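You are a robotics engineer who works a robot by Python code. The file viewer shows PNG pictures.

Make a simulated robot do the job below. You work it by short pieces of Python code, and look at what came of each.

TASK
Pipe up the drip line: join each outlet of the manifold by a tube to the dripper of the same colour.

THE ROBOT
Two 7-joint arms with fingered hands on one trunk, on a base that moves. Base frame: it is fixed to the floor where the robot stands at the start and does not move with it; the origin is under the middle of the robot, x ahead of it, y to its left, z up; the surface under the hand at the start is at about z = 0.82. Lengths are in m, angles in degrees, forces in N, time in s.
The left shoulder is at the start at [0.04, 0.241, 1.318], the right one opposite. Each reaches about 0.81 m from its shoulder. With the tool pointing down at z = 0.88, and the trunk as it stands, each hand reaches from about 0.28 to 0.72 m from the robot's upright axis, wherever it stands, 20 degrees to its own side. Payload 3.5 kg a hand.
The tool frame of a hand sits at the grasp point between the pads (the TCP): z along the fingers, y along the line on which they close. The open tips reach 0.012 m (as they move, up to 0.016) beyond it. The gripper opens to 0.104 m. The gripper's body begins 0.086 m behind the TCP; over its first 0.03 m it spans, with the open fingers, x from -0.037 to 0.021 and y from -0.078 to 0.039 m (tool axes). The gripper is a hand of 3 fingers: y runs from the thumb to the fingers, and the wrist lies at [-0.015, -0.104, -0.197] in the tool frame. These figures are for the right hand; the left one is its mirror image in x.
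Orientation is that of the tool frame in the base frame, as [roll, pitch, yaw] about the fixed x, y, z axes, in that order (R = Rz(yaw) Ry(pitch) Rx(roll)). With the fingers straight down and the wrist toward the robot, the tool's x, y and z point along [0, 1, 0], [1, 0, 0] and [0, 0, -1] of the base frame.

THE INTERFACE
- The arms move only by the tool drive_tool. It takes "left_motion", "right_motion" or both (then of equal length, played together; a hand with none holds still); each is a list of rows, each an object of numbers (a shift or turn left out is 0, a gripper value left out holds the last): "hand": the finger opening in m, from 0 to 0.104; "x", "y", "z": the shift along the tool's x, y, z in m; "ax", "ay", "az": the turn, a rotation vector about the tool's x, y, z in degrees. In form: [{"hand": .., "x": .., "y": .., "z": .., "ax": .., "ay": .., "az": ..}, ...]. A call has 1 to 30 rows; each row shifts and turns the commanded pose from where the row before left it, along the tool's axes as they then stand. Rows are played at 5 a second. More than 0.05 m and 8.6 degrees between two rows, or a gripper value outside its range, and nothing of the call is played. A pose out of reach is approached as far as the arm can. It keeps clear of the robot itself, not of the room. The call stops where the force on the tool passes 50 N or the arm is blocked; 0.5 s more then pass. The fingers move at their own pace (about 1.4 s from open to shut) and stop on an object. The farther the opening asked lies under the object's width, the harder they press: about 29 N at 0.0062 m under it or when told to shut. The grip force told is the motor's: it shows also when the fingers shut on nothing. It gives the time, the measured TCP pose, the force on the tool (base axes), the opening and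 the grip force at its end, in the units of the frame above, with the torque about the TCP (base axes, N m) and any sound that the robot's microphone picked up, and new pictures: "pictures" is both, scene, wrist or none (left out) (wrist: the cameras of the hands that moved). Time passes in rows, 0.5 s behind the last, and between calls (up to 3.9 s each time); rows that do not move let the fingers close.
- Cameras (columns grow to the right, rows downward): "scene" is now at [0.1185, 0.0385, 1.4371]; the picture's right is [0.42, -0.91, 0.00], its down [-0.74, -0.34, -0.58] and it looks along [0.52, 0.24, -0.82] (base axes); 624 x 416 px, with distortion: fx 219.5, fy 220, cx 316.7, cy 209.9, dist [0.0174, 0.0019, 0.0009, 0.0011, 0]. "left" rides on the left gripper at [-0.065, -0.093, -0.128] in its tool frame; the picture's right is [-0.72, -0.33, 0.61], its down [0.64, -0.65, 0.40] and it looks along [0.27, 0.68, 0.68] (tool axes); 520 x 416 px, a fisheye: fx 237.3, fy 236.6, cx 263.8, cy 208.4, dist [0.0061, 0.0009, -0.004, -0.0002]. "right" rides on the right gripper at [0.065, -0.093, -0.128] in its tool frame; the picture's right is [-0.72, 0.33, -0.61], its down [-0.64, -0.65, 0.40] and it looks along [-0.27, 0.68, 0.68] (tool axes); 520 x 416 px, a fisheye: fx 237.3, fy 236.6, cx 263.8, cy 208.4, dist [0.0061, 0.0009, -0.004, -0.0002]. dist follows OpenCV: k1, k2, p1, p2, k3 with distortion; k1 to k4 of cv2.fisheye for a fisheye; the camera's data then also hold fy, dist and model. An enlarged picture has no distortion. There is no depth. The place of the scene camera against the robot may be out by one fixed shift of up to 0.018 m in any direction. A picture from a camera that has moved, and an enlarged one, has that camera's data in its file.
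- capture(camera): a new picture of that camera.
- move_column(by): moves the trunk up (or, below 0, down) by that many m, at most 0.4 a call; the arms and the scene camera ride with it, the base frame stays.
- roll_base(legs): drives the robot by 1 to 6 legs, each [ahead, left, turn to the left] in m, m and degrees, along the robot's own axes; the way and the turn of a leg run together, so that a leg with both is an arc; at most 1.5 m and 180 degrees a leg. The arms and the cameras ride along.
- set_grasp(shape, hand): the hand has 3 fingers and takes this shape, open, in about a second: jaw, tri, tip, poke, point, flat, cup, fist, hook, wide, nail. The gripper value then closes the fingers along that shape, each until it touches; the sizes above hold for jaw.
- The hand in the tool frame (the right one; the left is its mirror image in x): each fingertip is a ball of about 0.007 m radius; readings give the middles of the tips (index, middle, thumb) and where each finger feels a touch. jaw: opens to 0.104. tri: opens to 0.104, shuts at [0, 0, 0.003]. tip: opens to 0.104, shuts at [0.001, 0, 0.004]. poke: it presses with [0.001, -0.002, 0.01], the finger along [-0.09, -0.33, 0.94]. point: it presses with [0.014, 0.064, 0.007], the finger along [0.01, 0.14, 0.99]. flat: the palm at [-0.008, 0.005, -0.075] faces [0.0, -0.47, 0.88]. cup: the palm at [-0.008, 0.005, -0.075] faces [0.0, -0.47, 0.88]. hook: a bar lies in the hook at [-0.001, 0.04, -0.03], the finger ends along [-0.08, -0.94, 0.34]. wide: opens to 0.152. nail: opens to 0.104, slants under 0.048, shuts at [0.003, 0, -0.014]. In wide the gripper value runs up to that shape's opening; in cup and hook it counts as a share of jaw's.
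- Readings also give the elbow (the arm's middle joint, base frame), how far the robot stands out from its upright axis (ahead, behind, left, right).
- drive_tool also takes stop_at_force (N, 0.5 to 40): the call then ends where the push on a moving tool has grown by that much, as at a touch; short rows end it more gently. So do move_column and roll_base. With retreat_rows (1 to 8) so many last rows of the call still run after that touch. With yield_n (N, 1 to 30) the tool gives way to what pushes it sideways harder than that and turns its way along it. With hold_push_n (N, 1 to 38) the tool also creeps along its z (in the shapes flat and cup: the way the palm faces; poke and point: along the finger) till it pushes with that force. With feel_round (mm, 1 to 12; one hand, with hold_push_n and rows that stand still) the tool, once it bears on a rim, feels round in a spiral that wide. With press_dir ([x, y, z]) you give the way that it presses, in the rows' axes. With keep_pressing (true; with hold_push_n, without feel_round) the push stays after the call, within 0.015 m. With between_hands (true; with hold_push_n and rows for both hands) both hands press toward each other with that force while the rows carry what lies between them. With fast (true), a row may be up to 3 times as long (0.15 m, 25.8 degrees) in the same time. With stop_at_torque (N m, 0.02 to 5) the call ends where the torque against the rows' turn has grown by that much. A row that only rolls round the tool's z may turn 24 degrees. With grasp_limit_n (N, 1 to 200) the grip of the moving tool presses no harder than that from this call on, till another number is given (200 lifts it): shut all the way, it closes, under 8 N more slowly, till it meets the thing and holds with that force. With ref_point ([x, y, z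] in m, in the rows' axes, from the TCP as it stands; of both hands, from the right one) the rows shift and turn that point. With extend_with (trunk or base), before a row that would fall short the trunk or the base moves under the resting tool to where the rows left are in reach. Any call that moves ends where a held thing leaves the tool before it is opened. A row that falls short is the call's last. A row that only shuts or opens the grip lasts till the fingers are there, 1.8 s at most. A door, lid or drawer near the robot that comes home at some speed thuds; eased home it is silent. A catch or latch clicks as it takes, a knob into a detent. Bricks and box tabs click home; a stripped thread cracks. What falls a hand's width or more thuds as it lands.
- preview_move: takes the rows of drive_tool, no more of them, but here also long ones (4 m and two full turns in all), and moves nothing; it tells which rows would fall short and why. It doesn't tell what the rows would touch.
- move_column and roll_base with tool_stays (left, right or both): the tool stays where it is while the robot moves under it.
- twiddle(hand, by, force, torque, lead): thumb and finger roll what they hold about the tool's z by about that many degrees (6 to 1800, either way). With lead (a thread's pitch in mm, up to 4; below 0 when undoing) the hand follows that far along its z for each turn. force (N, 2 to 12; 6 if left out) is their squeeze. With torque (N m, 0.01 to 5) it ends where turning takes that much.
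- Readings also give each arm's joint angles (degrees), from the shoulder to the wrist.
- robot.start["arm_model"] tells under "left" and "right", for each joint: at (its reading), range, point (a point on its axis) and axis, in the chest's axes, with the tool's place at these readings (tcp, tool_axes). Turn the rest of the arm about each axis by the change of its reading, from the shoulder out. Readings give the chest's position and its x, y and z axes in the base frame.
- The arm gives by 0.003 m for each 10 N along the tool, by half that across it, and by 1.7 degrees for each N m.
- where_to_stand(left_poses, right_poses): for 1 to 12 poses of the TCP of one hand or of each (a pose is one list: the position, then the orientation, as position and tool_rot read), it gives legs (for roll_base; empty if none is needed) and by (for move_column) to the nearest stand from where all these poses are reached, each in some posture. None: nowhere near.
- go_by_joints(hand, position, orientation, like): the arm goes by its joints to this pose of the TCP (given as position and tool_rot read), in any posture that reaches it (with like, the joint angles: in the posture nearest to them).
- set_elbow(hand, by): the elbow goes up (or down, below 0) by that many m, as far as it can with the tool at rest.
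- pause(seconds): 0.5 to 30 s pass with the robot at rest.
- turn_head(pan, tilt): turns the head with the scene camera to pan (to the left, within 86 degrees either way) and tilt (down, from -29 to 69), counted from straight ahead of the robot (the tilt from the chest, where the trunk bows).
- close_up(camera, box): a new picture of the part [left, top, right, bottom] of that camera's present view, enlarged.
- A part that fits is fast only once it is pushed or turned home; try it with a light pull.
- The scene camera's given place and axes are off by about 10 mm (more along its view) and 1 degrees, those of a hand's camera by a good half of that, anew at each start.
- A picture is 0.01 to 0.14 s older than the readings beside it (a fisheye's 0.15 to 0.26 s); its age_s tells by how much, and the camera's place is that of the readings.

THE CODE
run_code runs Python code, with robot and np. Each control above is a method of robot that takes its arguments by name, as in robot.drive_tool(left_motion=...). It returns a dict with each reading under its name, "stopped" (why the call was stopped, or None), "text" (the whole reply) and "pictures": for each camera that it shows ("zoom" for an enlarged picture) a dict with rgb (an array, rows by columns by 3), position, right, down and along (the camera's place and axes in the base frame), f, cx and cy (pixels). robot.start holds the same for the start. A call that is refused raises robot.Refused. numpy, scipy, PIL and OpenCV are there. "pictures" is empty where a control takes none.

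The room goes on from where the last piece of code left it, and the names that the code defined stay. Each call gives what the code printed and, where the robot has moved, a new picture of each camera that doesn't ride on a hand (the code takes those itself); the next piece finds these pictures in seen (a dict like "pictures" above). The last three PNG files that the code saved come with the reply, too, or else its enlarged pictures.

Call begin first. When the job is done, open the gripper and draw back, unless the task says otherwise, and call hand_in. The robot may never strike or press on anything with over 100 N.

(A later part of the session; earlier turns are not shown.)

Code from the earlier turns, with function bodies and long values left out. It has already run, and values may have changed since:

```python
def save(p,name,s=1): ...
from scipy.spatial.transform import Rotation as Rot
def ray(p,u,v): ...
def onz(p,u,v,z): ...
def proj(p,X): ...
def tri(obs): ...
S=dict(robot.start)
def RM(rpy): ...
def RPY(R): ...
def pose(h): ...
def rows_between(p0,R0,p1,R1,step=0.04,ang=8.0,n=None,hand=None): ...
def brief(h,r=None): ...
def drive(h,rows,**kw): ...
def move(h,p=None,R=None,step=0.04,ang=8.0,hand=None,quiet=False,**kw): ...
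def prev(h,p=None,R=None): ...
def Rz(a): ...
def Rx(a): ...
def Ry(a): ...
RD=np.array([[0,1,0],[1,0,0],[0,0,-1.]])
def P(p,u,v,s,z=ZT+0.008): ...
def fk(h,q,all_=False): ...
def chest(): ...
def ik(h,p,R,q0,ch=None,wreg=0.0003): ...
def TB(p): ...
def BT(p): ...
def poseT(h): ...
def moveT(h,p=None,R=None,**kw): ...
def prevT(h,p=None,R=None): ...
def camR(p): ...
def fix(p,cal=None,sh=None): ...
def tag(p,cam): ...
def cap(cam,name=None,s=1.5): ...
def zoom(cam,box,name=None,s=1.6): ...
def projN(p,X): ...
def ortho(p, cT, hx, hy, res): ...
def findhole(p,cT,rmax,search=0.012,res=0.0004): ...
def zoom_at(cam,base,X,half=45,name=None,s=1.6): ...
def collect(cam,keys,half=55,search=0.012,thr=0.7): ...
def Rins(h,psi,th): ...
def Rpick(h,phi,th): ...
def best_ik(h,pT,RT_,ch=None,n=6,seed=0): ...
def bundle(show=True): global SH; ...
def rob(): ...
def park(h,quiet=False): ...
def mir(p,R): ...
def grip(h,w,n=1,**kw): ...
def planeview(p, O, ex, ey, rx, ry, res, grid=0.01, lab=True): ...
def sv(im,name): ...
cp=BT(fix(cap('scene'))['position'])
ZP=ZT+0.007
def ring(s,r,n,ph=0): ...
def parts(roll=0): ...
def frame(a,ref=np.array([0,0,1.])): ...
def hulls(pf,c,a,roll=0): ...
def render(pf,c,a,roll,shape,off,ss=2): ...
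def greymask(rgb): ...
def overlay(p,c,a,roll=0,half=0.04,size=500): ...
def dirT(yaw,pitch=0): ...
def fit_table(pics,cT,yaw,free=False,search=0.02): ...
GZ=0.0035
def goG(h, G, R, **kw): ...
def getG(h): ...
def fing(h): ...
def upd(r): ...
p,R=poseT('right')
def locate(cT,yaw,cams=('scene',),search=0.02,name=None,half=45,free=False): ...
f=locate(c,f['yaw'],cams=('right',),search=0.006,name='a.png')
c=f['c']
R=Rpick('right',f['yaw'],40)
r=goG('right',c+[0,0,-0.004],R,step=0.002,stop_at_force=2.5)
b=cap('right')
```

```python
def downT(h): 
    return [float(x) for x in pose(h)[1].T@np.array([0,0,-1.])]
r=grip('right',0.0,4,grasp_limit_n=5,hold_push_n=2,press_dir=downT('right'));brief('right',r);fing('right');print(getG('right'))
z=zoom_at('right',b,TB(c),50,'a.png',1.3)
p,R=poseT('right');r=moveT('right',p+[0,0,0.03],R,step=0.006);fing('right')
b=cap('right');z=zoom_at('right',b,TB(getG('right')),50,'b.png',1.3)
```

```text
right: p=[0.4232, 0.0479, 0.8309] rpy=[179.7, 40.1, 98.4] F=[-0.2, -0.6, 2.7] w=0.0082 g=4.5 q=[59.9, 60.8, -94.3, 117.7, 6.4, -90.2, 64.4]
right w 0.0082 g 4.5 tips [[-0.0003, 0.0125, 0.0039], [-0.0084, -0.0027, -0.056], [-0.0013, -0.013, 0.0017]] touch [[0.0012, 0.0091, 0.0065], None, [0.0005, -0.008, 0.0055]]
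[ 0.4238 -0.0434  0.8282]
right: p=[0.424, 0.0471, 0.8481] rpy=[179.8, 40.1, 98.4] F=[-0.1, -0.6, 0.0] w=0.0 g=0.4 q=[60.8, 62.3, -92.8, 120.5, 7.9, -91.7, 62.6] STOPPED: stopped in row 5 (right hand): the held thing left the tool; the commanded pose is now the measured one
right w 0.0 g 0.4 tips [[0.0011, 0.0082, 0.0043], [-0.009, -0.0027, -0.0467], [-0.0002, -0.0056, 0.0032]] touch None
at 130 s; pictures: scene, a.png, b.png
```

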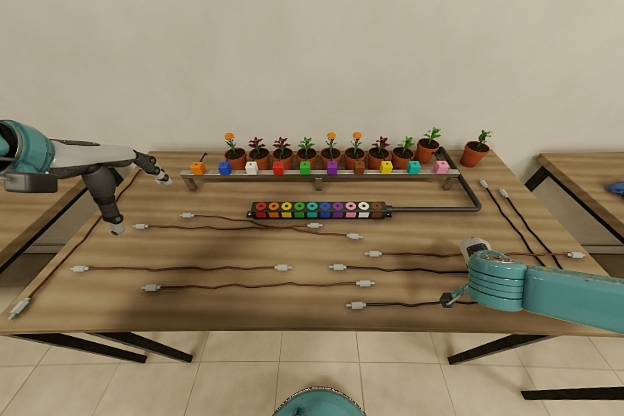

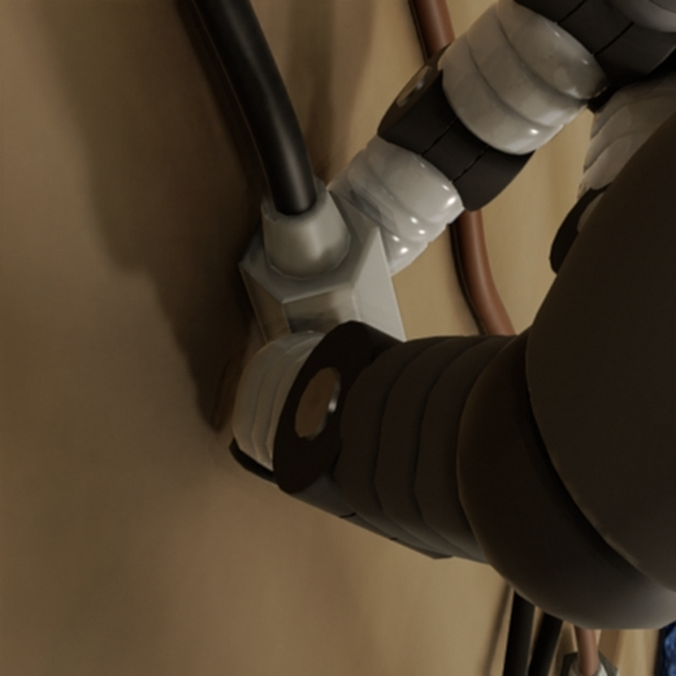

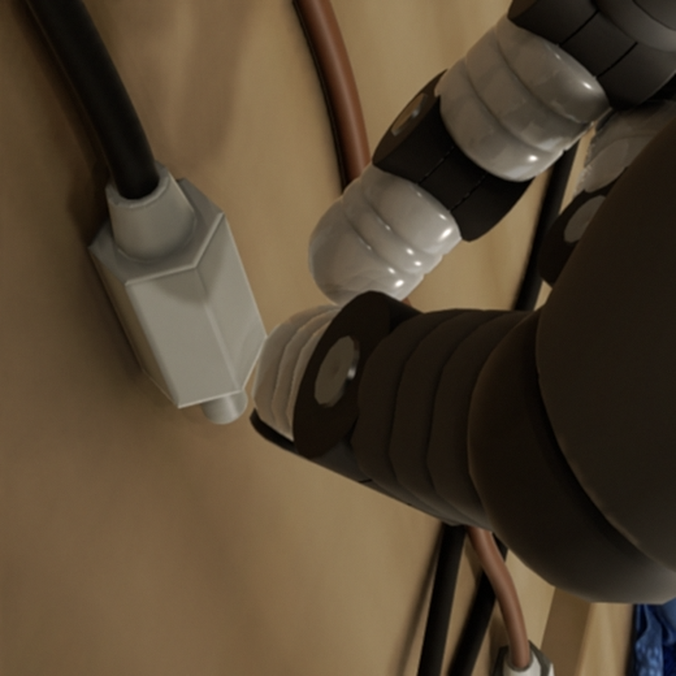

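```python
moveT('right',[0.43,0.05,0.98],RD)
moveT('right',[0.44,0.20,1.05],Rins('right',90,60))
pT=np.array([0.42,0.33,1.06]);x=cp-pT;x/=np.linalg.norm(x);z=np.array([0,1,0.]);z-=x*(x@z);z/=np.linalg.norm(z);RV=np.array([x,np.cross(z,x),z]).T
moveT('right',pT,RV)
base=cap('scene');ims=[]
for sh in('nail','jaw'):
    upd(robot.set_grasp(shape=sh,hand='right'))
    row=[]
    for w in(0.048,0.036,0.026,0.020,0.014):
        r=grip('right',w,2,grasp_limit_n=200);print(sh,w,S['right_gripper_width'],S['right_fingertips'])
        if w not in(0.026,0.014): continue
        p,Rt=pose('right')
        zz=zoom_at('scene',base,p-0.04*Rt[:,2],70)
        row.append(planeview(zz,p,-Rt[:,2],-Rt[:,1],(-0.025,0.10),(-0.07,0.06),0.00022))
    ims.append(np.hstack(row))
sv(ims[0],'a.png');sv(ims[1],'b.png')
```

```text
right: p=[0.41, 0.1393, 0.9814] rpy=[179.9, -0.2, 102.2] F=[0.1, 0.5, 0.0] w=0.0 g=5.4 q=[71.3, 78.7, -71.8, 134.8, 49.7, -68.6, 61.9]
right: p=[0.3876, 0.2865, 1.0487] rpy=[-179.6, -29.8, 101.5] F=[0.1, -0.3, 0.6] w=0.0 g=5.0 q=[75.5, 66.4, -67.0, 135.4, 59.4, -60.7, 82.8]
right: p=[0.3416, 0.4086, 1.0594] rpy=[93.6, -49.3, -172.8] F=[-0.6, -0.3, 0.5] w=0.0 g=4.7 q=[19.2, 37.4, -39.9, 114.2, -3.0, 18.6, 97.3]
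nail 0.048 0.0471 [[0.0011, 0.0305, -0.0141], [-0.0091, -0.0042, -0.0466], [0.0002, -0.0304, -0.0148]]
nail 0.036 0.036 [[0.0018, 0.025, -0.0146], [-0.0091, -0.0042, -0.0466], [0.0012, -0.0257, -0.0151]]
nail 0.026 0.0261 [[0.0025, 0.0201, -0.0138], [-0.0099, -0.0045, -0.0477], [0.0016, -0.0214, -0.0156]]
nail 0.02 0.0199 [[0.002, 0.0177, -0.0139], [-0.0099, -0.0045, -0.0477], [0.0032, -0.0172, -0.0142]]
nail 0.014 0.0127 [[0.0035, 0.0124, -0.0147], [-0.0099, -0.0045, -0.0477], [0.0026, -0.0119, -0.0162]]
jaw 0.048 0.0472 [[0.0058, 0.0302, 0.0035], [-0.0105, 0.031, 0.0044], [0.0003, -0.0319, 0.0031]]
jaw 0.036 0.0335 [[0.0056, 0.0247, 0.0048], [-0.0119, 0.0251, 0.004], [-0.0004, -0.0246, 0.0025]]
jaw 0.026 0.0247 [[0.0054, 0.0208, 0.0038], [-0.0106, 0.0215, 0.0043], [0.0003, -0.0199, 0.0031]]
jaw 0.02 0.0194 [[0.0056, 0.0169, 0.0041], [-0.0108, 0.0169, 0.0036], [0.0001, -0.0165, 0.0028]]
jaw 0.014 0.013 [[0.0057, 0.0141, 0.0045], [-0.0112, 0.0134, 0.0044], [-0.0005, -0.0143, 0.0026]]
at 150 s; pictures: scene, a.png, b.png
```

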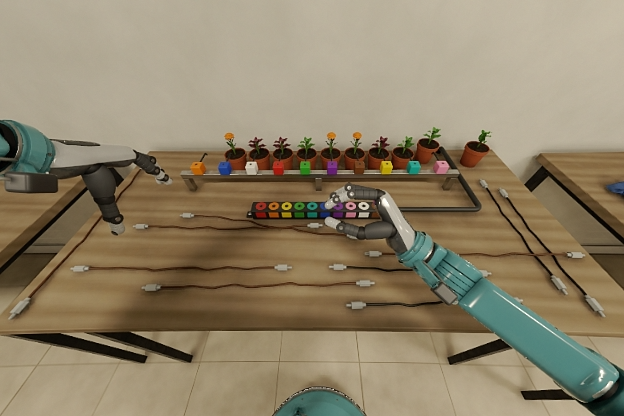

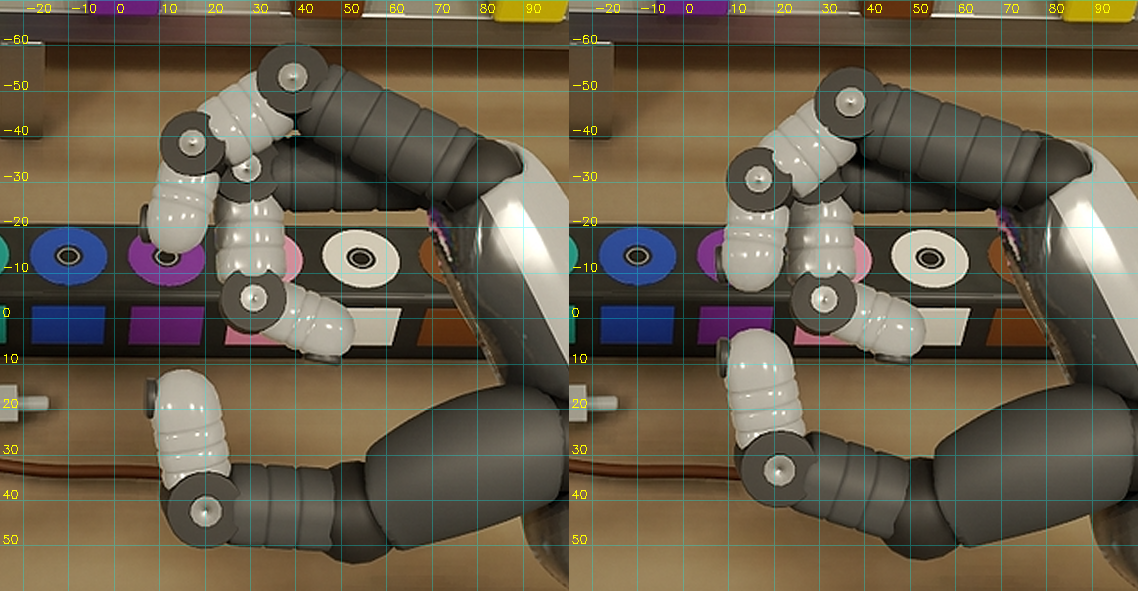

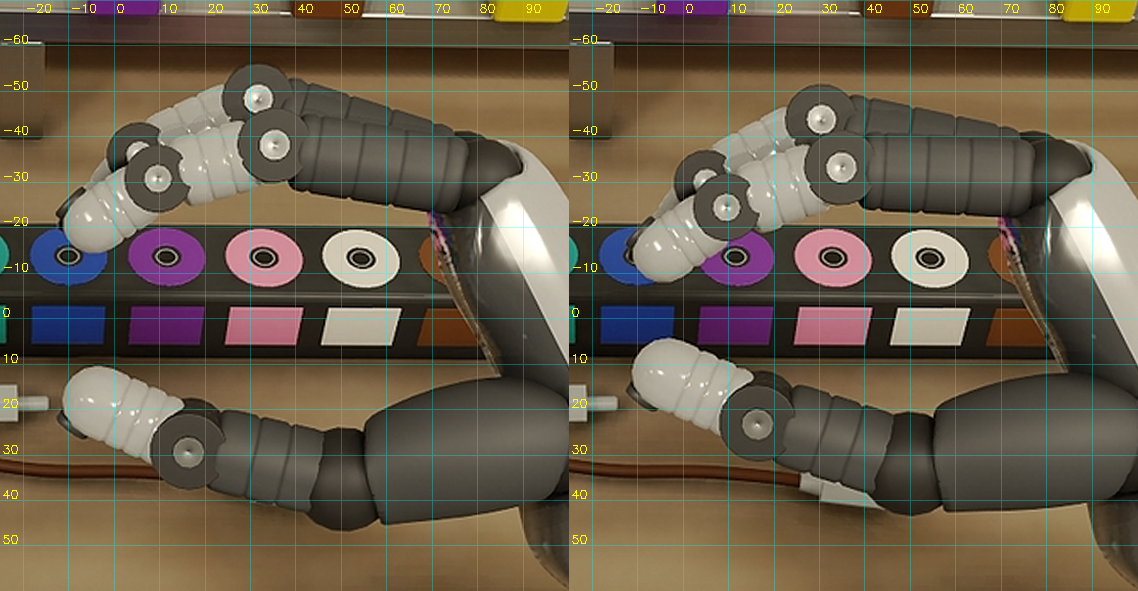

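```python
moveT('right',[0.44,0.20,1.05],Rins('right',90,60))
def tipsT(h):
    p,R=poseT(h);T=[p+R@np.array(t) for t in S[h+'_fingertips']]
    U=[None if t is None else p+R@np.array(t) for t in (S.get(h+'_touch') or [None]*3)]
    return T,U
def fingT(h,c=np.zeros(3)):
    T,U=tipsT(h);f=lambda v:None if v is None else np.round((v-c)*1000,1).tolist()
    print('  w',S[h+'_gripper_width'],'g',S[h+'_grasp_force'],'F',S[h+'_wrist_force'],'| idx',f(T[0]),f(U[0]),'| mid',f(T[1]) if S[h+'_shape'] not in('tip','nail') else '',f(U[1]),'| th',f(T[2]),f(U[2]))
def shape(h,sh):
    if S[h+'_shape']!=sh: upd(robot.set_grasp(shape=sh,hand=h))
ZP=0.827
def over(h,c,yaw,name=None):
    goG(h,np.array([c[0],c[1],ZP+0.08]),Rpick(h,yaw,0),hand=0.02,quiet=True);upd(robot.pause(seconds=0.5))
    return locate(c,yaw,cams=(h,),search=0.012,name=name)
f=over('right',c,-93,'a.png');c=f['c'];c[2]=ZP
R=Rpick('right',f['yaw'],0)
goG('right',c+[0,0.0,0.008],R,hand=0.030,step=0.02);fingT('right',c)
r=goG('right',c+[0,0,-0.004],R,step=0.002,stop_at_force=2.5);fingT('right',c)
r=grip('right',0.0,4,grasp_limit_n=4,hold_push_n=3);fingT('right',c)
b=cap('right');z=zoom_at('right',b,TB(c),50,'b.png',1.3)
for i in range(3):
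    p,R=poseT('right');r=moveT('right',p+[0,0,0.005],R,step=0.005,quiet=True);fingT('right',c);print(r['stopped'])
z=zoom_at('right',cap('right'),TB(getG('right')),50,'c.png',1.3)
```

```text
right: p=[0.3907, 0.288, 1.0493] rpy=[-179.4, -29.8, 101.8] F=[-0.3, -0.1, -0.5] w=0.0125 g=0.0 q=[81.7, 66.8, -73.9, 134.6, 60.1, -58.0, 83.6]
plug [ 0.4235 -0.044   0.828 ] yaw -93.6 score 0.85
right: p=[0.4224, 0.046, 0.8385] rpy=[-179.9, 0.0, 98.7] F=[0.1, 0.2, -0.2] w=0.0276 g=0.1 q=[63.3, 82.5, -92.2, 116.2, 28.6, -39.3, 69.5]
  w 0.0276 g 0.1 F [0.1, 0.2, -0.2] | idx [22.0, 6.4, 8.0] None | mid [20.4, -11.1, 7.8] None | th [-23.4, 2.4, 8.6] None
right: p=[0.4237, 0.0449, 0.8328] rpy=[-180.0, 0.0, 98.0] F=[0.0, -0.3, 0.1] w=0.0279 g=0.2 q=[62.4, 81.8, -92.1, 115.4, 27.3, -39.2, 70.9] STOPPED: stopped in row 6 (right hand): the force on the tool changed by as much as was asked; the commanded pose now lies on the row's line, as far along as the tool got
  w 0.0279 g 0.2 F [0.0, -0.3, 0.1] | idx [23.1, 4.8, 2.3] None | mid [21.3, -12.8, 2.1] None | th [-22.4, 1.3, 2.9] [-26.9, 5.9, -6.2]
  w 0.0068 g 3.6 F [-1.2, -0.1, 2.6] | idx [13.5, 5.6, 0.9] [8.8, 6.1, -0.2] | mid [11.8, -11.5, 1.4] [6.0, -9.7, 1.0] | th [-13.9, 2.0, 1.7] [-8.0, 2.3, -0.3]
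  w 0.0067 g 4.3 F [-1.1, 0.1, -0.4] | idx [13.8, 5.8, 4.2] [9.3, 6.8, 2.5] | mid [12.1, -11.3, 4.7] [6.8, -10.4, 3.2] | th [-12.1, 2.9, 5.2] [-7.5, 1.8, 2.1]
None
  w 0.0067 g 3.8 F [-0.1, 0.1, 0.0] | idx [13.3, 5.1, 9.7] [8.8, 6.0, 7.1] | mid [11.6, -12.0, 10.2] [5.9, -10.8, 8.0] | th [-12.5, 2.2, 10.7] [-7.8, 0.4, 7.7]
None
  w 0.0067 g 3.9 F [-0.4, -0.5, -0.1] | idx [13.8, 5.1, 13.9] [8.9, 6.4, 12.1] | mid [12.1, -12.0, 14.4] [6.8, -10.3, 12.5] | th [-12.1, 2.2, 14.9] [-7.7, 1.5, 12.3]
None
at 162 s; pictures: scene, a.png, b.png, c.png
```

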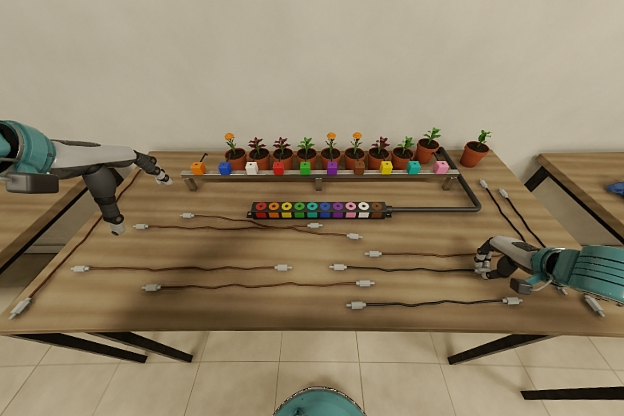

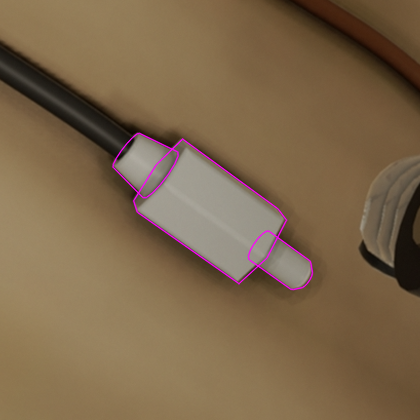

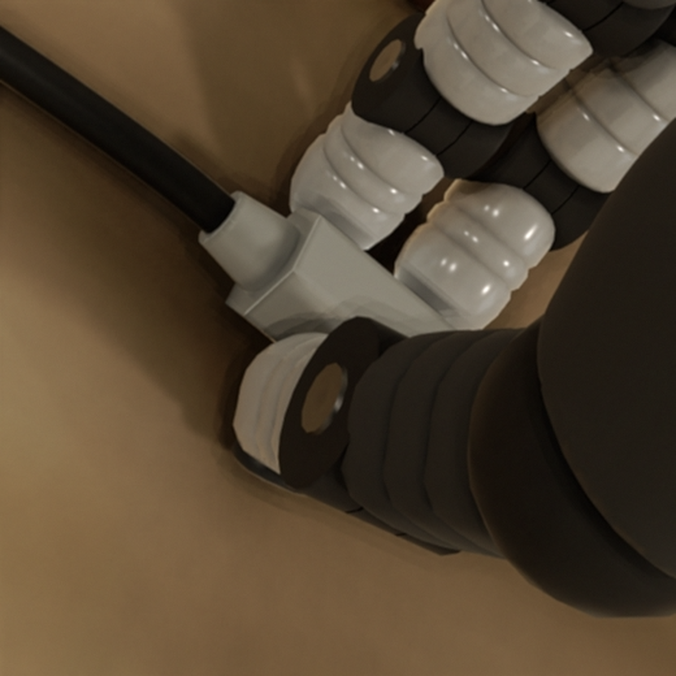

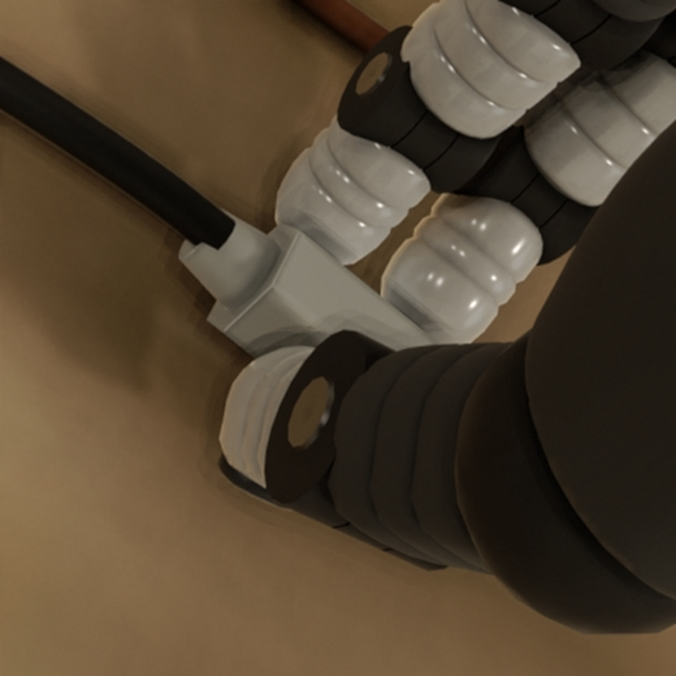

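```python
ims=[]
for F in(7,10,14,18):
    r=grip('right',0.0,4,grasp_limit_n=F);fingT('right',getG('right'));print(F,r['stopped'])
    ims.append(zoom_at('right',cap('right'),TB(getG('right')),50)['rgb'])
    if r['stopped']: break
sv(np.hstack(ims[:2]),'a.png')
if len(ims)>2: sv(np.hstack(ims[2:]),'b.png')
z=zoom_at('scene',cap('scene'),TB(getG('right')),52,'c.png',1.5)
```

```text
w 0.0001 g 5.4 F [-0.1, 0.3, 0.3] | idx [7.5, 5.9, -0.6] None | mid [4.6, -11.0, -0.4] None | th [-6.1, 0.8, 0.4] None
7 stopped in row 4 (right hand): the held thing left the tool; the commanded pose is now the measured one
at 163 s; pictures: scene, a.png, c.png
```

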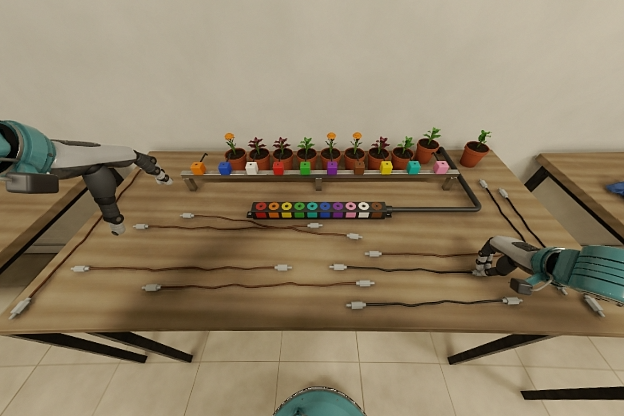

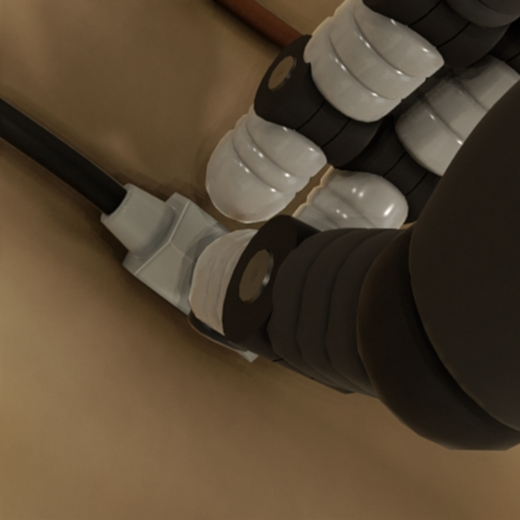

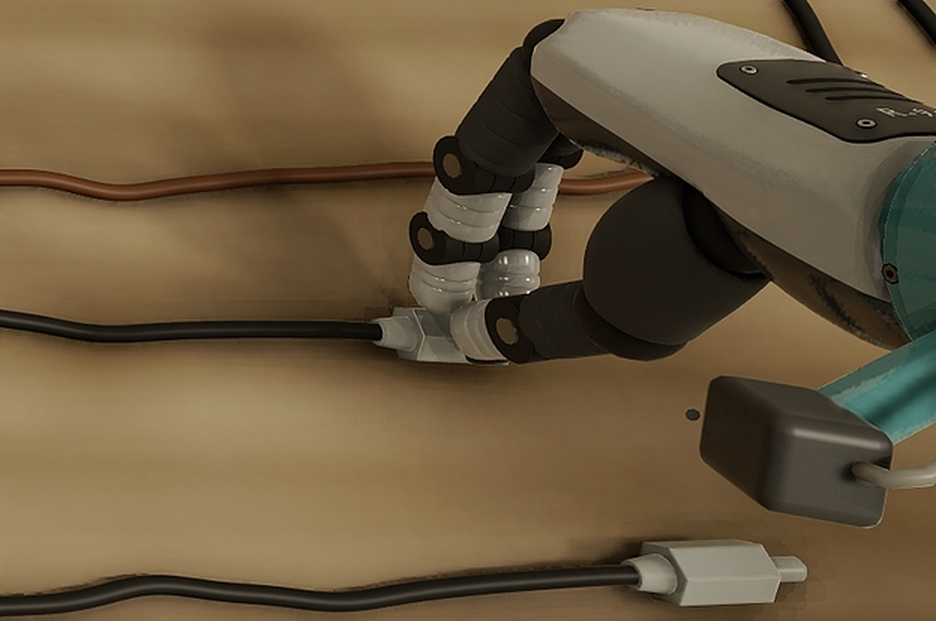

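```python
def Rp(h,phi,th,rho):
    R=Rpick(h,phi,th);a=np.array([np.cos(np.radians(phi)),np.sin(np.radians(phi)),0])
    for s in(1,-1):
        R2=Rot.from_rotvec(s*a*np.radians(abs(rho))).as_matrix()@R
        if R2[2,1]*np.sign(rho)<=1e-9: return R2
p,R=poseT('right');moveT('right',p+[0,0,0.07],R,hand=0.02,quiet=True)
shape('right','tip');grip('right',0.02,1,grasp_limit_n=200)
f=over('right',c,-93,'a.png');c=f['c'];c[2]=ZP
R=Rp('right',f['yaw'],35,18);lat=Rpick('right',f['yaw'],0)[:,1]
print(prevT('right',c+[0,0,0.04],R)['text'][:200])
goG('right',c+[0,0,0.04],R,hand=0.026);
goG('right',c+0.0005*lat+[0,0,0.012],R,step=0.02);fingT('right',c)
r=goG('right',c+0.0005*lat+[0,0,0.0],R,step=0.002,stop_at_force=2.0);fingT('right',c)
r=grip('right',0.0,4,grasp_limit_n=4,hold_push_n=3,press_dir=downT('right'));fingT('right',c)
b=cap('right');z=zoom_at('right',b,TB(c),50);ims=[z['rgb']]
r=grip('right',0.0,4,grasp_limit_n=8);fingT('right',c);ims.append(zoom_at('right',b,TB(c),50)['rgb'])
for i in range(3):
    p,R=poseT('right');r=moveT('right',p+[0,0,0.005],R,step=0.005,quiet=True);fingT('right',c);print(r['stopped'])
ims.append(zoom_at('right',cap('right'),TB(getG('right')),50)['rgb']);sv(np.hstack(ims),'b.png')
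```

```text
plug [ 0.4239 -0.0445  0.827 ] yaw -93.6 score 0.85
every row is in reach
right fingertips at the last pose, as now bent (base frame): [[0.439, 0.043, 0.858], [0.431, 0.063, 0.909], [0.407, 0.038, 0.87]]
right: p=[0.4241, 0.0458, 0.8688] rpy=[-158.4, 33.1, 110.7] F=[0.0, 0.8, 0.4] w=0.0242 g=0.0 q=[71.7, 62.6, -91.1, 114.5, 35.6, -88.1, 47.0]
right: p=[0.4259, 0.0448, 0.8419] rpy=[-158.4, 33.0, 110.8] F=[0.1, -0.4, 0.1] w=0.0242 g=0.1 q=[68.7, 60.6, -91.9, 111.0, 33.0, -85.2, 48.4]
  w 0.0242 g 0.1 F [0.1, -0.4, 0.1] | idx [20.4, -3.0, 5.3] None | mid  None | th [-18.8, -0.3, 19.0] None
right: p=[0.4264, 0.046, 0.8383] rpy=[-158.4, 33.0, 110.3] F=[0.2, 0.8, 1.3] w=0.0242 g=0.1 q=[68.1, 60.0, -91.9, 110.2, 32.6, -85.1, 49.0] STOPPED: stopped in row 5 (right hand): the force on the tool changed by as much as was asked; the commanded pose now lies on the row's line, as far along as the tool got
  w 0.0242 g 0.1 F [0.2, 0.8, 1.3] | idx [20.2, -2.6, 2.7] [19.0, -5.7, -6.5] | mid  None | th [-18.1, 0.9, 15.4] None
  w 0.0013 g 3.8 F [-0.3, 1.6, 3.8] | idx [8.1, -0.5, 5.3] [4.5, -0.4, 3.3] | mid  None | th [-9.4, 0.3, 13.7] [-5.9, -0.8, 8.6]
  w 0.0013 g 4.8 F [-1.3, -0.2, 3.5] | idx [8.4, -1.3, 3.8] [4.2, -2.1, 2.5] | mid  None | th [-9.2, 0.6, 12.8] [-4.1, -0.5, 8.9]
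  w 0.0001 g 7.4 F [0.1, -0.5, -0.1] | idx [4.7, 2.1, 10.2] None | mid  None | th [-3.9, 1.9, 16.2] None
stopped in row 1 (right hand): the held thing left the tool; the commanded pose is now the measured one
  w 0.0001 g 8.1 F [0.0, -0.2, -0.7] | idx [4.7, 1.0, 15.8] None | mid  None | th [-4.0, 1.5, 20.9] None
None
  w 0.0001 g 8.0 F [1.2, 0.2, -0.4] | idx [4.3, 2.5, 17.7] None | mid  None | th [-4.4, 2.0, 24.2] None
None
at 178 s; pictures: scene, a.png, b.png
```

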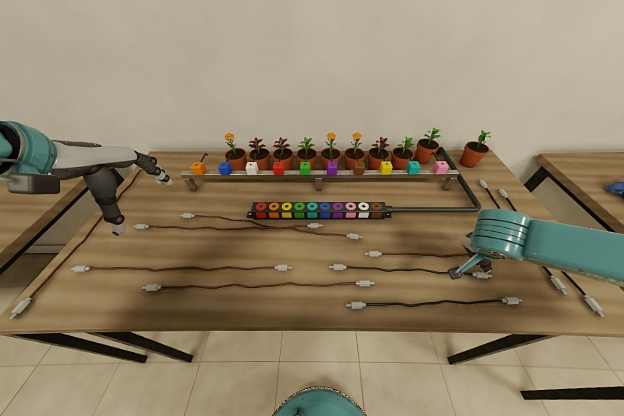

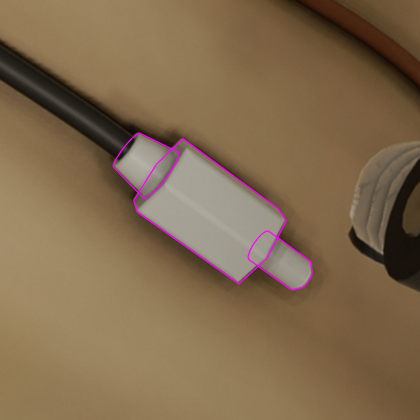

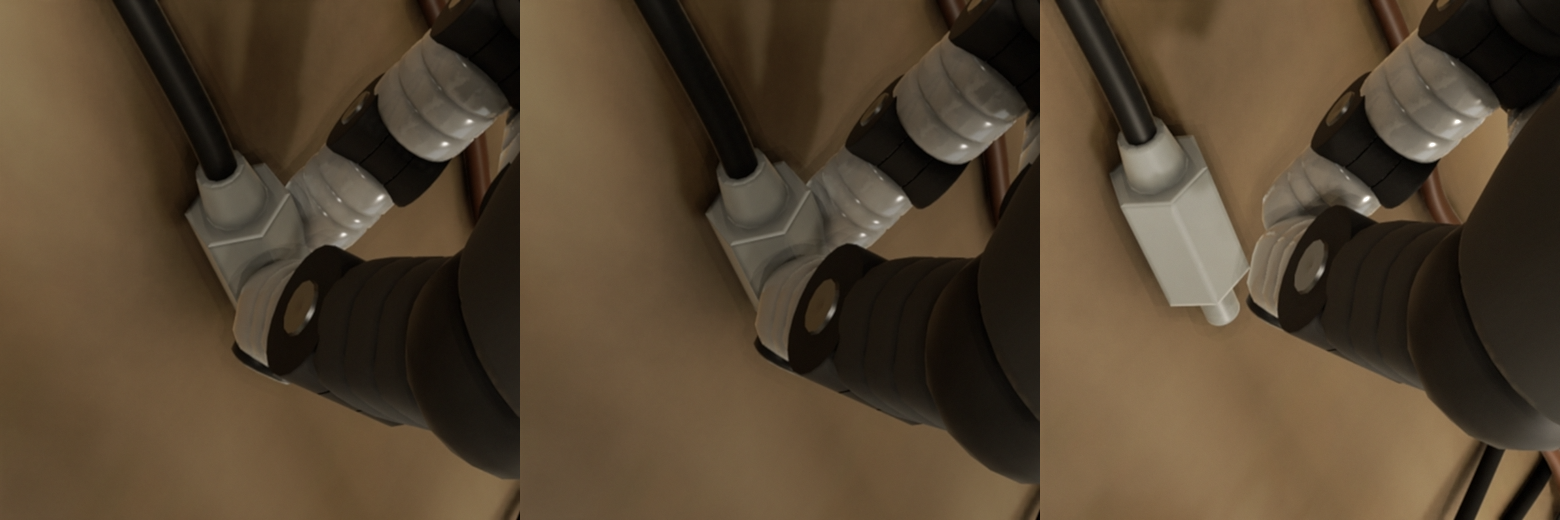

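```python
def Goff(h):
    s=1 if h=='right' else -1
    return {'nail':np.array([0.0022*s,0,-0.0148]),'tip':np.array([0,0,0.0035]),'jaw':np.array([-0.0015*s,0,0.0035]),'tri':np.array([0,0,0.0035])}.get(S[h+'_shape'],np.zeros(3))
def goG(h,G,R,**kw): return moveT(h,np.array(G)-R@Goff(h),R,**kw)
def getG(h):
    p,R=poseT(h);return p+R@Goff(h)
p,R=poseT('right');moveT('right',p+[0,0,0.07],R,hand=0.02,quiet=True)
shape('right','nail');grip('right',0.02,1,grasp_limit_n=200)
f=over('right',c,-93,'a.png');c=f['c'];c[2]=ZP
R=Rpick('right',f['yaw'],35)
goG('right',c+[0,0,0.04],R,hand=0.028);
goG('right',c+[0,0,0.008],R,step=0.02);fingT('right',c)
r=goG('right',c+[0,0,-0.003],R,step=0.002,stop_at_force=2.0);fingT('right',c)
r=upd(robot.drive_tool(right_motion=[{}]*4,hold_push_n=3,press_dir=downT('right')));fingT('right',c)
r=grip('right',0.0,4,grasp_limit_n=5,hold_push_n=3,press_dir=downT('right'));fingT('right',c)
b=cap('right');z=zoom_at('right',b,TB(c),50);ims=[z['rgb']]
for i in range(2):
    p,R=poseT('right');r=moveT('right',p+[0,0,0.006],R,step=0.006,quiet=True);fingT('right',c);print(r['stopped'])
ims.append(zoom_at('right',cap('right'),TB(getG('right')),50)['rgb'])
if not r['stopped'] and S.get('right_touch'):
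  for F in(8,12,16):
    r=grip('right',0.0,4,grasp_limit_n=F);fingT('right',getG('right'));print(F,r['stopped'])
    if r['stopped']: break
ims.append(zoom_at('right',cap('right'),TB(getG('right')),50)['rgb']);sv(np.hstack(ims),'b.png')
```

```text
plug [ 0.419  -0.0442  0.827 ] yaw -96.0 score 0.88
right: p=[0.419, 0.0328, 0.8547] rpy=[179.9, 35.2, 95.7] F=[-0.6, 1.1, 0.3] w=0.0285 g=0.1 q=[61.3, 67.1, -91.2, 122.2, 11.7, -87.3, 65.2]
right: p=[0.4209, 0.0346, 0.8252] rpy=[179.8, 35.2, 95.9] F=[-0.3, 0.3, -1.4] w=0.0285 g=0.0 q=[58.3, 64.4, -92.2, 117.5, 8.5, -84.6, 67.2]
  w 0.0285 g 0.0 F [-0.3, 0.3, -1.4] | idx [21.7, -2.3, 8.5] None | mid  None | th [-20.6, 3.3, 9.2] None
right: p=[0.4205, 0.0356, 0.8178] rpy=[180.0, 34.6, 96.1] F=[-1.4, 0.5, 1.8] w=0.0284 g=0.1 q=[57.3, 64.2, -92.3, 116.5, 7.8, -83.3, 68.0] STOPPED: stopped in row 6 (right hand): the force on the tool changed by as much as was asked; the commanded pose now lies on the row's line, as far along as the tool got
  w 0.0284 g 0.1 F [-1.4, 0.5, 1.8] | idx [21.5, -1.3, 1.1] [16.2, -2.6, -8.0] | mid  None | th [-20.7, 4.2, 1.9] None
  w 0.0284 g 0.2 F [-0.3, -0.1, 3.1] | idx [21.6, -1.5, 1.1] [17.8, -1.7, -8.3] | mid  None | th [-20.6, 3.9, 1.8] None
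  w 0.0113 g 4.3 F [-1.1, -0.4, 3.6] | idx [12.9, -1.2, 1.2] [7.7, -1.3, -3.0] | mid  None | th [-13.4, 1.2, 1.5] [-8.5, -0.2, -0.6]
  w 0.0116 g 2.7 F [0.0, -0.3, 0.4] | idx [13.2, -1.0, 5.6] [8.1, -1.2, 3.9] | mid  None | th [-14.1, 2.1, 5.0] [-7.6, 0.4, 3.0]
None
  w 0.0118 g 3.3 F [-0.5, -0.1, -0.4] | idx [12.8, -0.8, 10.5] [8.1, 0.4, 9.0] | mid  None | th [-14.4, 2.4, 9.9] [-8.2, 1.3, 8.1]
None
  w 0.0108 g 3.1 F [0.1, 0.1, 0.4] | idx [12.2, -1.8, -1.3] [6.6, -1.0, -2.8] | mid  None | th [-15.0, 2.6, -1.6] [-8.6, 0.3, -3.7]
8 None
  w 0.0099 g 5.2 F [0.2, 1.0, 0.8] | idx [11.2, -0.7, -1.1] [5.7, -2.6, -3.5] | mid  None | th [-14.0, 1.4, 0.4] [-9.1, -1.2, -2.6]
12 None
  w 0.0094 g 7.4 F [0.0, 1.0, 0.1] | idx [11.2, -0.7, -1.1] [5.8, -3.3, -3.0] | mid  None | th [-13.9, 2.5, -0.4] [-9.5, -0.6, -3.0]
16 None
at 195 s; pictures: scene, a.png, b.png
```

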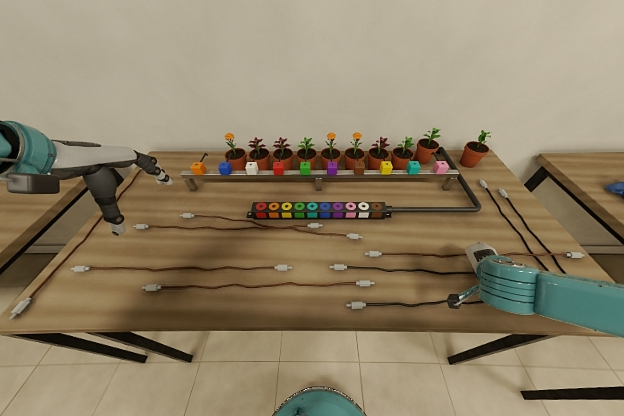

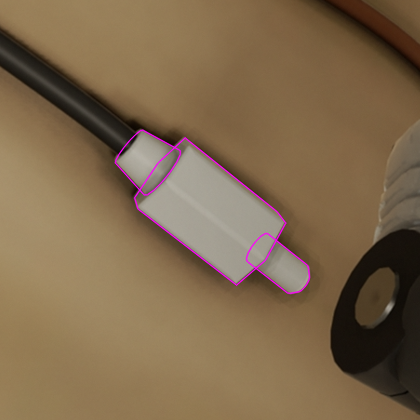

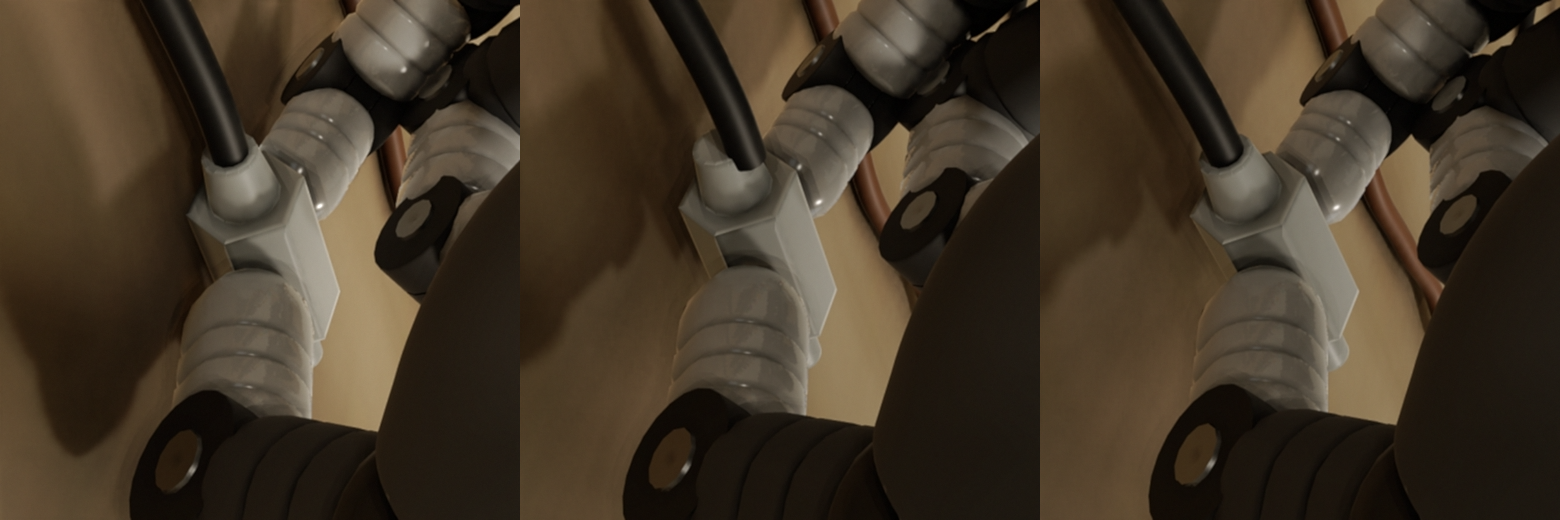

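```python
ims=[]
for F in(22,30):
    r=grip('right',0.0,4,grasp_limit_n=F);fingT('right',getG('right'));print(F,r['stopped'])
    if r['stopped']: break
ims.append(zoom_at('right',cap('right'),TB(getG('right')),50)['rgb'])
if not r['stopped']:
    G=getG('right');R=poseT('right')[1]
    r=goG('right',G+[0,0.01,0.05],R,step=0.01);fingT('right',getG('right'))
if not r['stopped']:
    r=goG('right',[0.45,0.05,0.93],Rins('right',90,35),step=0.02,ang=5);fingT('right',getG('right'));upd(robot.pause(seconds=1));fingT('right',getG('right'))
ims.append(zoom_at('right',cap('right'),TB(getG('right')),50)['rgb']);sv(np.hstack(ims),'a.png')
z=zoom_at('scene',cap('scene'),TB(getG('right')),52,'b.png',1.5)
z=zoom_at('scene',cap('scene'),TB([0.44,0.15,0.86]),130,'c.png',1.5)
```

```text
w 0.0088 g 10.1 F [0.1, 0.1, -0.5] | idx [11.6, -1.4, -1.2] [5.9, -1.8, -3.6] | mid  None | th [-13.2, 1.0, 0.2] [-9.6, -1.9, -2.5]
22 None
  w 0.008 g 13.2 F [0.1, -0.9, -0.1] | idx [10.2, -2.0, -2.2] [4.9, -2.1, -3.3] | mid  None | th [-13.2, 1.0, 0.2] [-9.1, -0.8, -2.9]
30 None
right: p=[0.4185, 0.0451, 0.8785] rpy=[179.9, 34.7, 96.1] F=[-0.4, 0.4, -0.5] w=0.0079 g=12.8 q=[61.8, 67.6, -87.5, 125.7, 14.3, -90.3, 62.6]
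  w 0.0079 g 12.8 F [-0.4, 0.4, -0.5] | idx [10.2, -1.9, -2.2] [6.4, -2.1, -3.1] | mid  None | th [-13.2, 1.0, 0.2] [-9.3, -1.3, -2.7]
right: p=[0.428, 0.1509, 0.921] rpy=[-179.5, -55.1, 101.2] F=[-0.2, 0.6, -0.1] w=0.0073 g=13.6 q=[39.0, 80.2, -64.1, 101.6, 160.6, -21.2, -30.7]
  w 0.0073 g 13.6 F [-0.2, 0.6, -0.1] | idx [9.6, 2.3, 0.5] [4.3, 3.6, -1.5] | mid  None | th [-13.5, 0.9, 0.9] [-9.1, 4.7, -1.6]
  w 0.0072 g 12.6 F [-0.4, 0.0, 0.5] | idx [9.8, 3.4, 1.6] [4.6, 5.2, -1.7] | mid  None | th [-14.0, 0.6, 1.9] [-9.0, 5.8, -2.0]
at 204 s; pictures: scene, a.png, b.png, c.png
```

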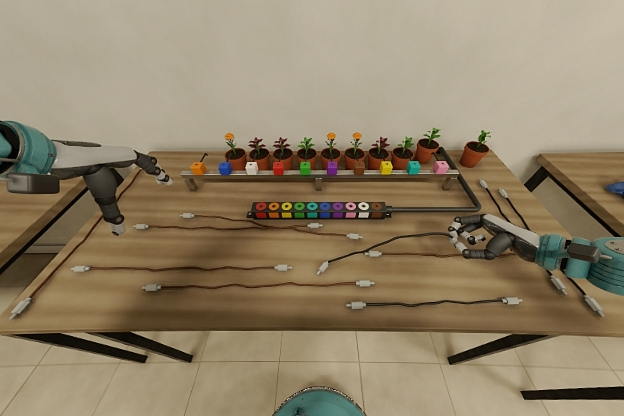

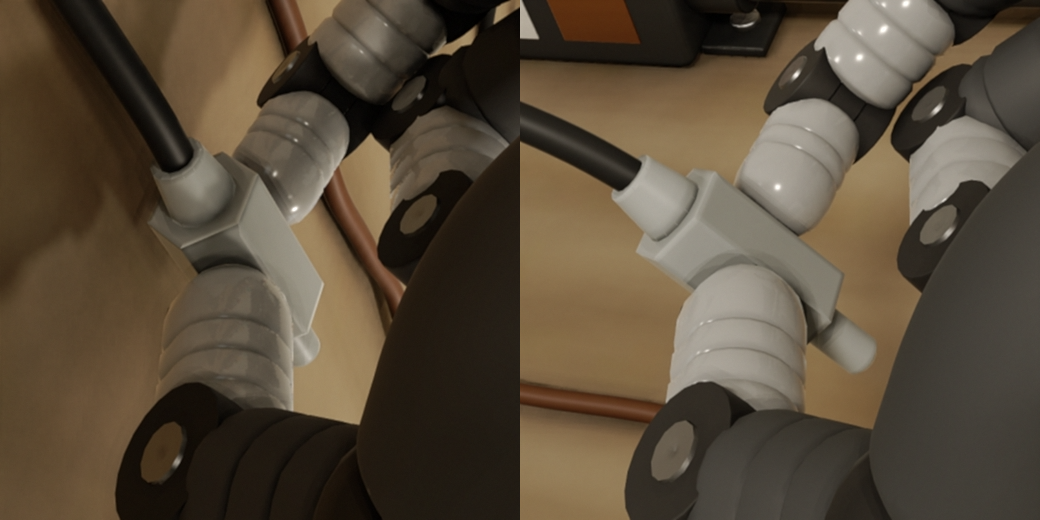

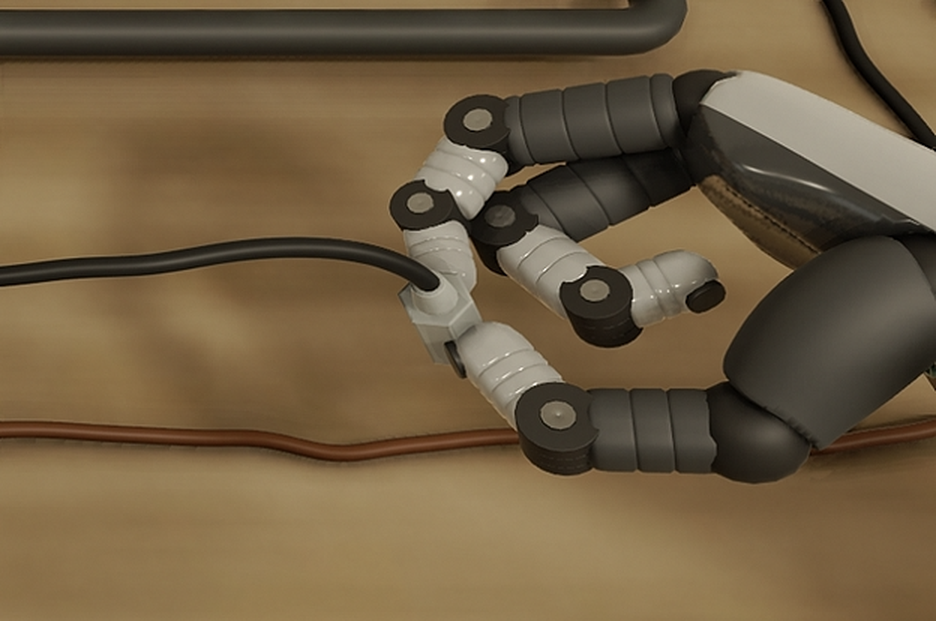

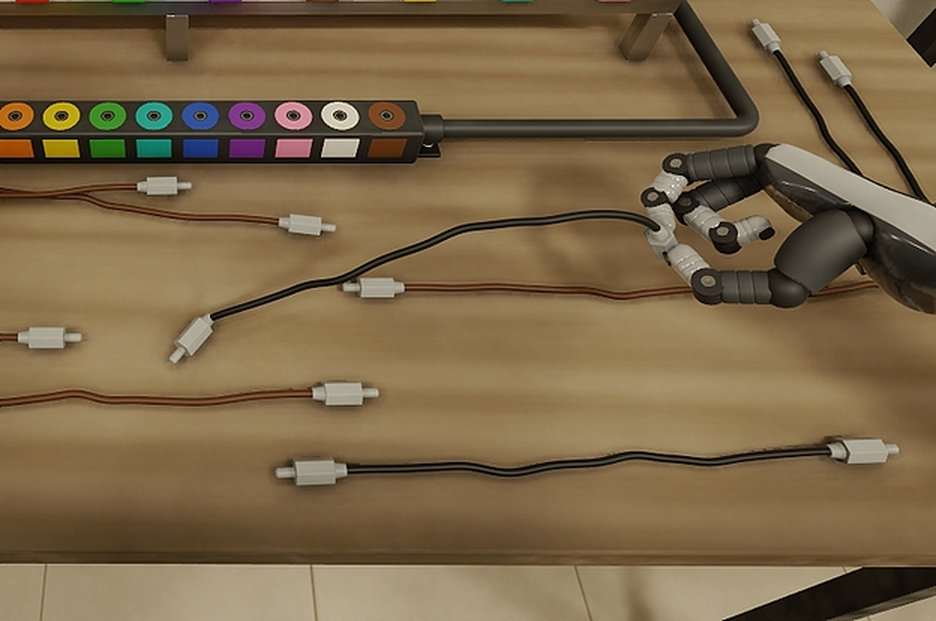

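```python
r=goG('right',[0.41,-0.05,0.88],Rpick('right',-92,0),step=0.02,ang=6);fingT('right',getG('right'))
r=goG('right',[0.41,-0.06,0.838],Rpick('right',-92,0),step=0.02,ang=6)
r=goG('right',[0.41,-0.06,0.827],Rpick('right',-92,0),step=0.003,stop_at_force=2)
grip('right',0.03,2,grasp_limit_n=200)
p,R=poseT('right');moveT('right',p+[0,0,0.08],R,quiet=True)
shape('right','tip');grip('right',0.02,1)
f=over('right',[0.41,-0.06],-93,'a.png');c=f['c'];c[2]=ZP
def clear(h,G,R):
    s=1 if h=='right' else -1;p=np.array(G)-R@Goff(h)
    pts={'cam':([0.065*s,-0.093,-0.128],0.03),'wrist':([-0.015*s,-0.104,-0.197],0.065),'flange':([-0.015*s,-0.071,-0.153],0.045),'mcp':([0.011*s,0.03,-0.082],0.011),'thenar':([0.0,-0.03,-0.08],0.02)}
    return {k:np.round(p+R@np.array(v)-[0,0,r_],3).tolist() for k,(v,r_) in pts.items()}
R=Rp('right',f['yaw'],58,14)
print(clear('right',c+[0,0,0.003],R));print(prevT('right',c+[0,0,0.05],R)['text'][:300])
```

```text
right: p=[0.4129, 0.0353, 0.8656] rpy=[179.8, 0.2, 100.5] F=[-0.2, -0.2, 0.0] w=0.0071 g=12.6 q=[52.7, 87.8, -78.5, 120.2, 33.7, -38.7, 62.7]
  w 0.0071 g 12.6 F [-0.2, -0.2, 0.0] | idx [9.9, 3.0, -1.9] [4.2, 1.1, -4.9] | mid  None | th [-13.6, 2.6, 0.8] [-8.7, 1.7, -5.5]
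right: p=[0.4133, 0.0238, 0.8209] rpy=[-179.9, -0.3, 99.9] F=[-1.1, 0.6, -0.2] w=0.0071 g=12.8 q=[48.3, 84.5, -80.5, 113.6, 26.4, -33.1, 68.0]
right: p=[0.4136, 0.0242, 0.8165] rpy=[180.0, 0.2, 99.9] F=[-0.4, 0.2, -0.1] w=0.0075 g=16.0 q=[47.7, 83.8, -80.5, 113.1, 25.0, -33.5, 68.9] STOPPED: stopped in row 3 (right hand): the force on the tool changed by as much as was asked; the commanded pose now lies on the row's line, as far along as the tool got
plug [ 0.4071 -0.0577  0.827 ] yaw -92.3 score 0.84
{'cam': [0.326, 0.092, 0.837], 'wrist': [0.342, 0.107, 0.906], 'flange': [0.366, 0.069, 0.895], 'mcp': [0.448, 0.019, 0.847], 'thenar': [0.392, 0.014, 0.86]}
every row is in reach
right fingertips at the last pose, as now bent (base frame): [[0.425, 0.027, 0.871], [0.408, 0.064, 0.909], [0.393, 0.023, 0.879]]
at 215 s; pictures: scene, a.png
```

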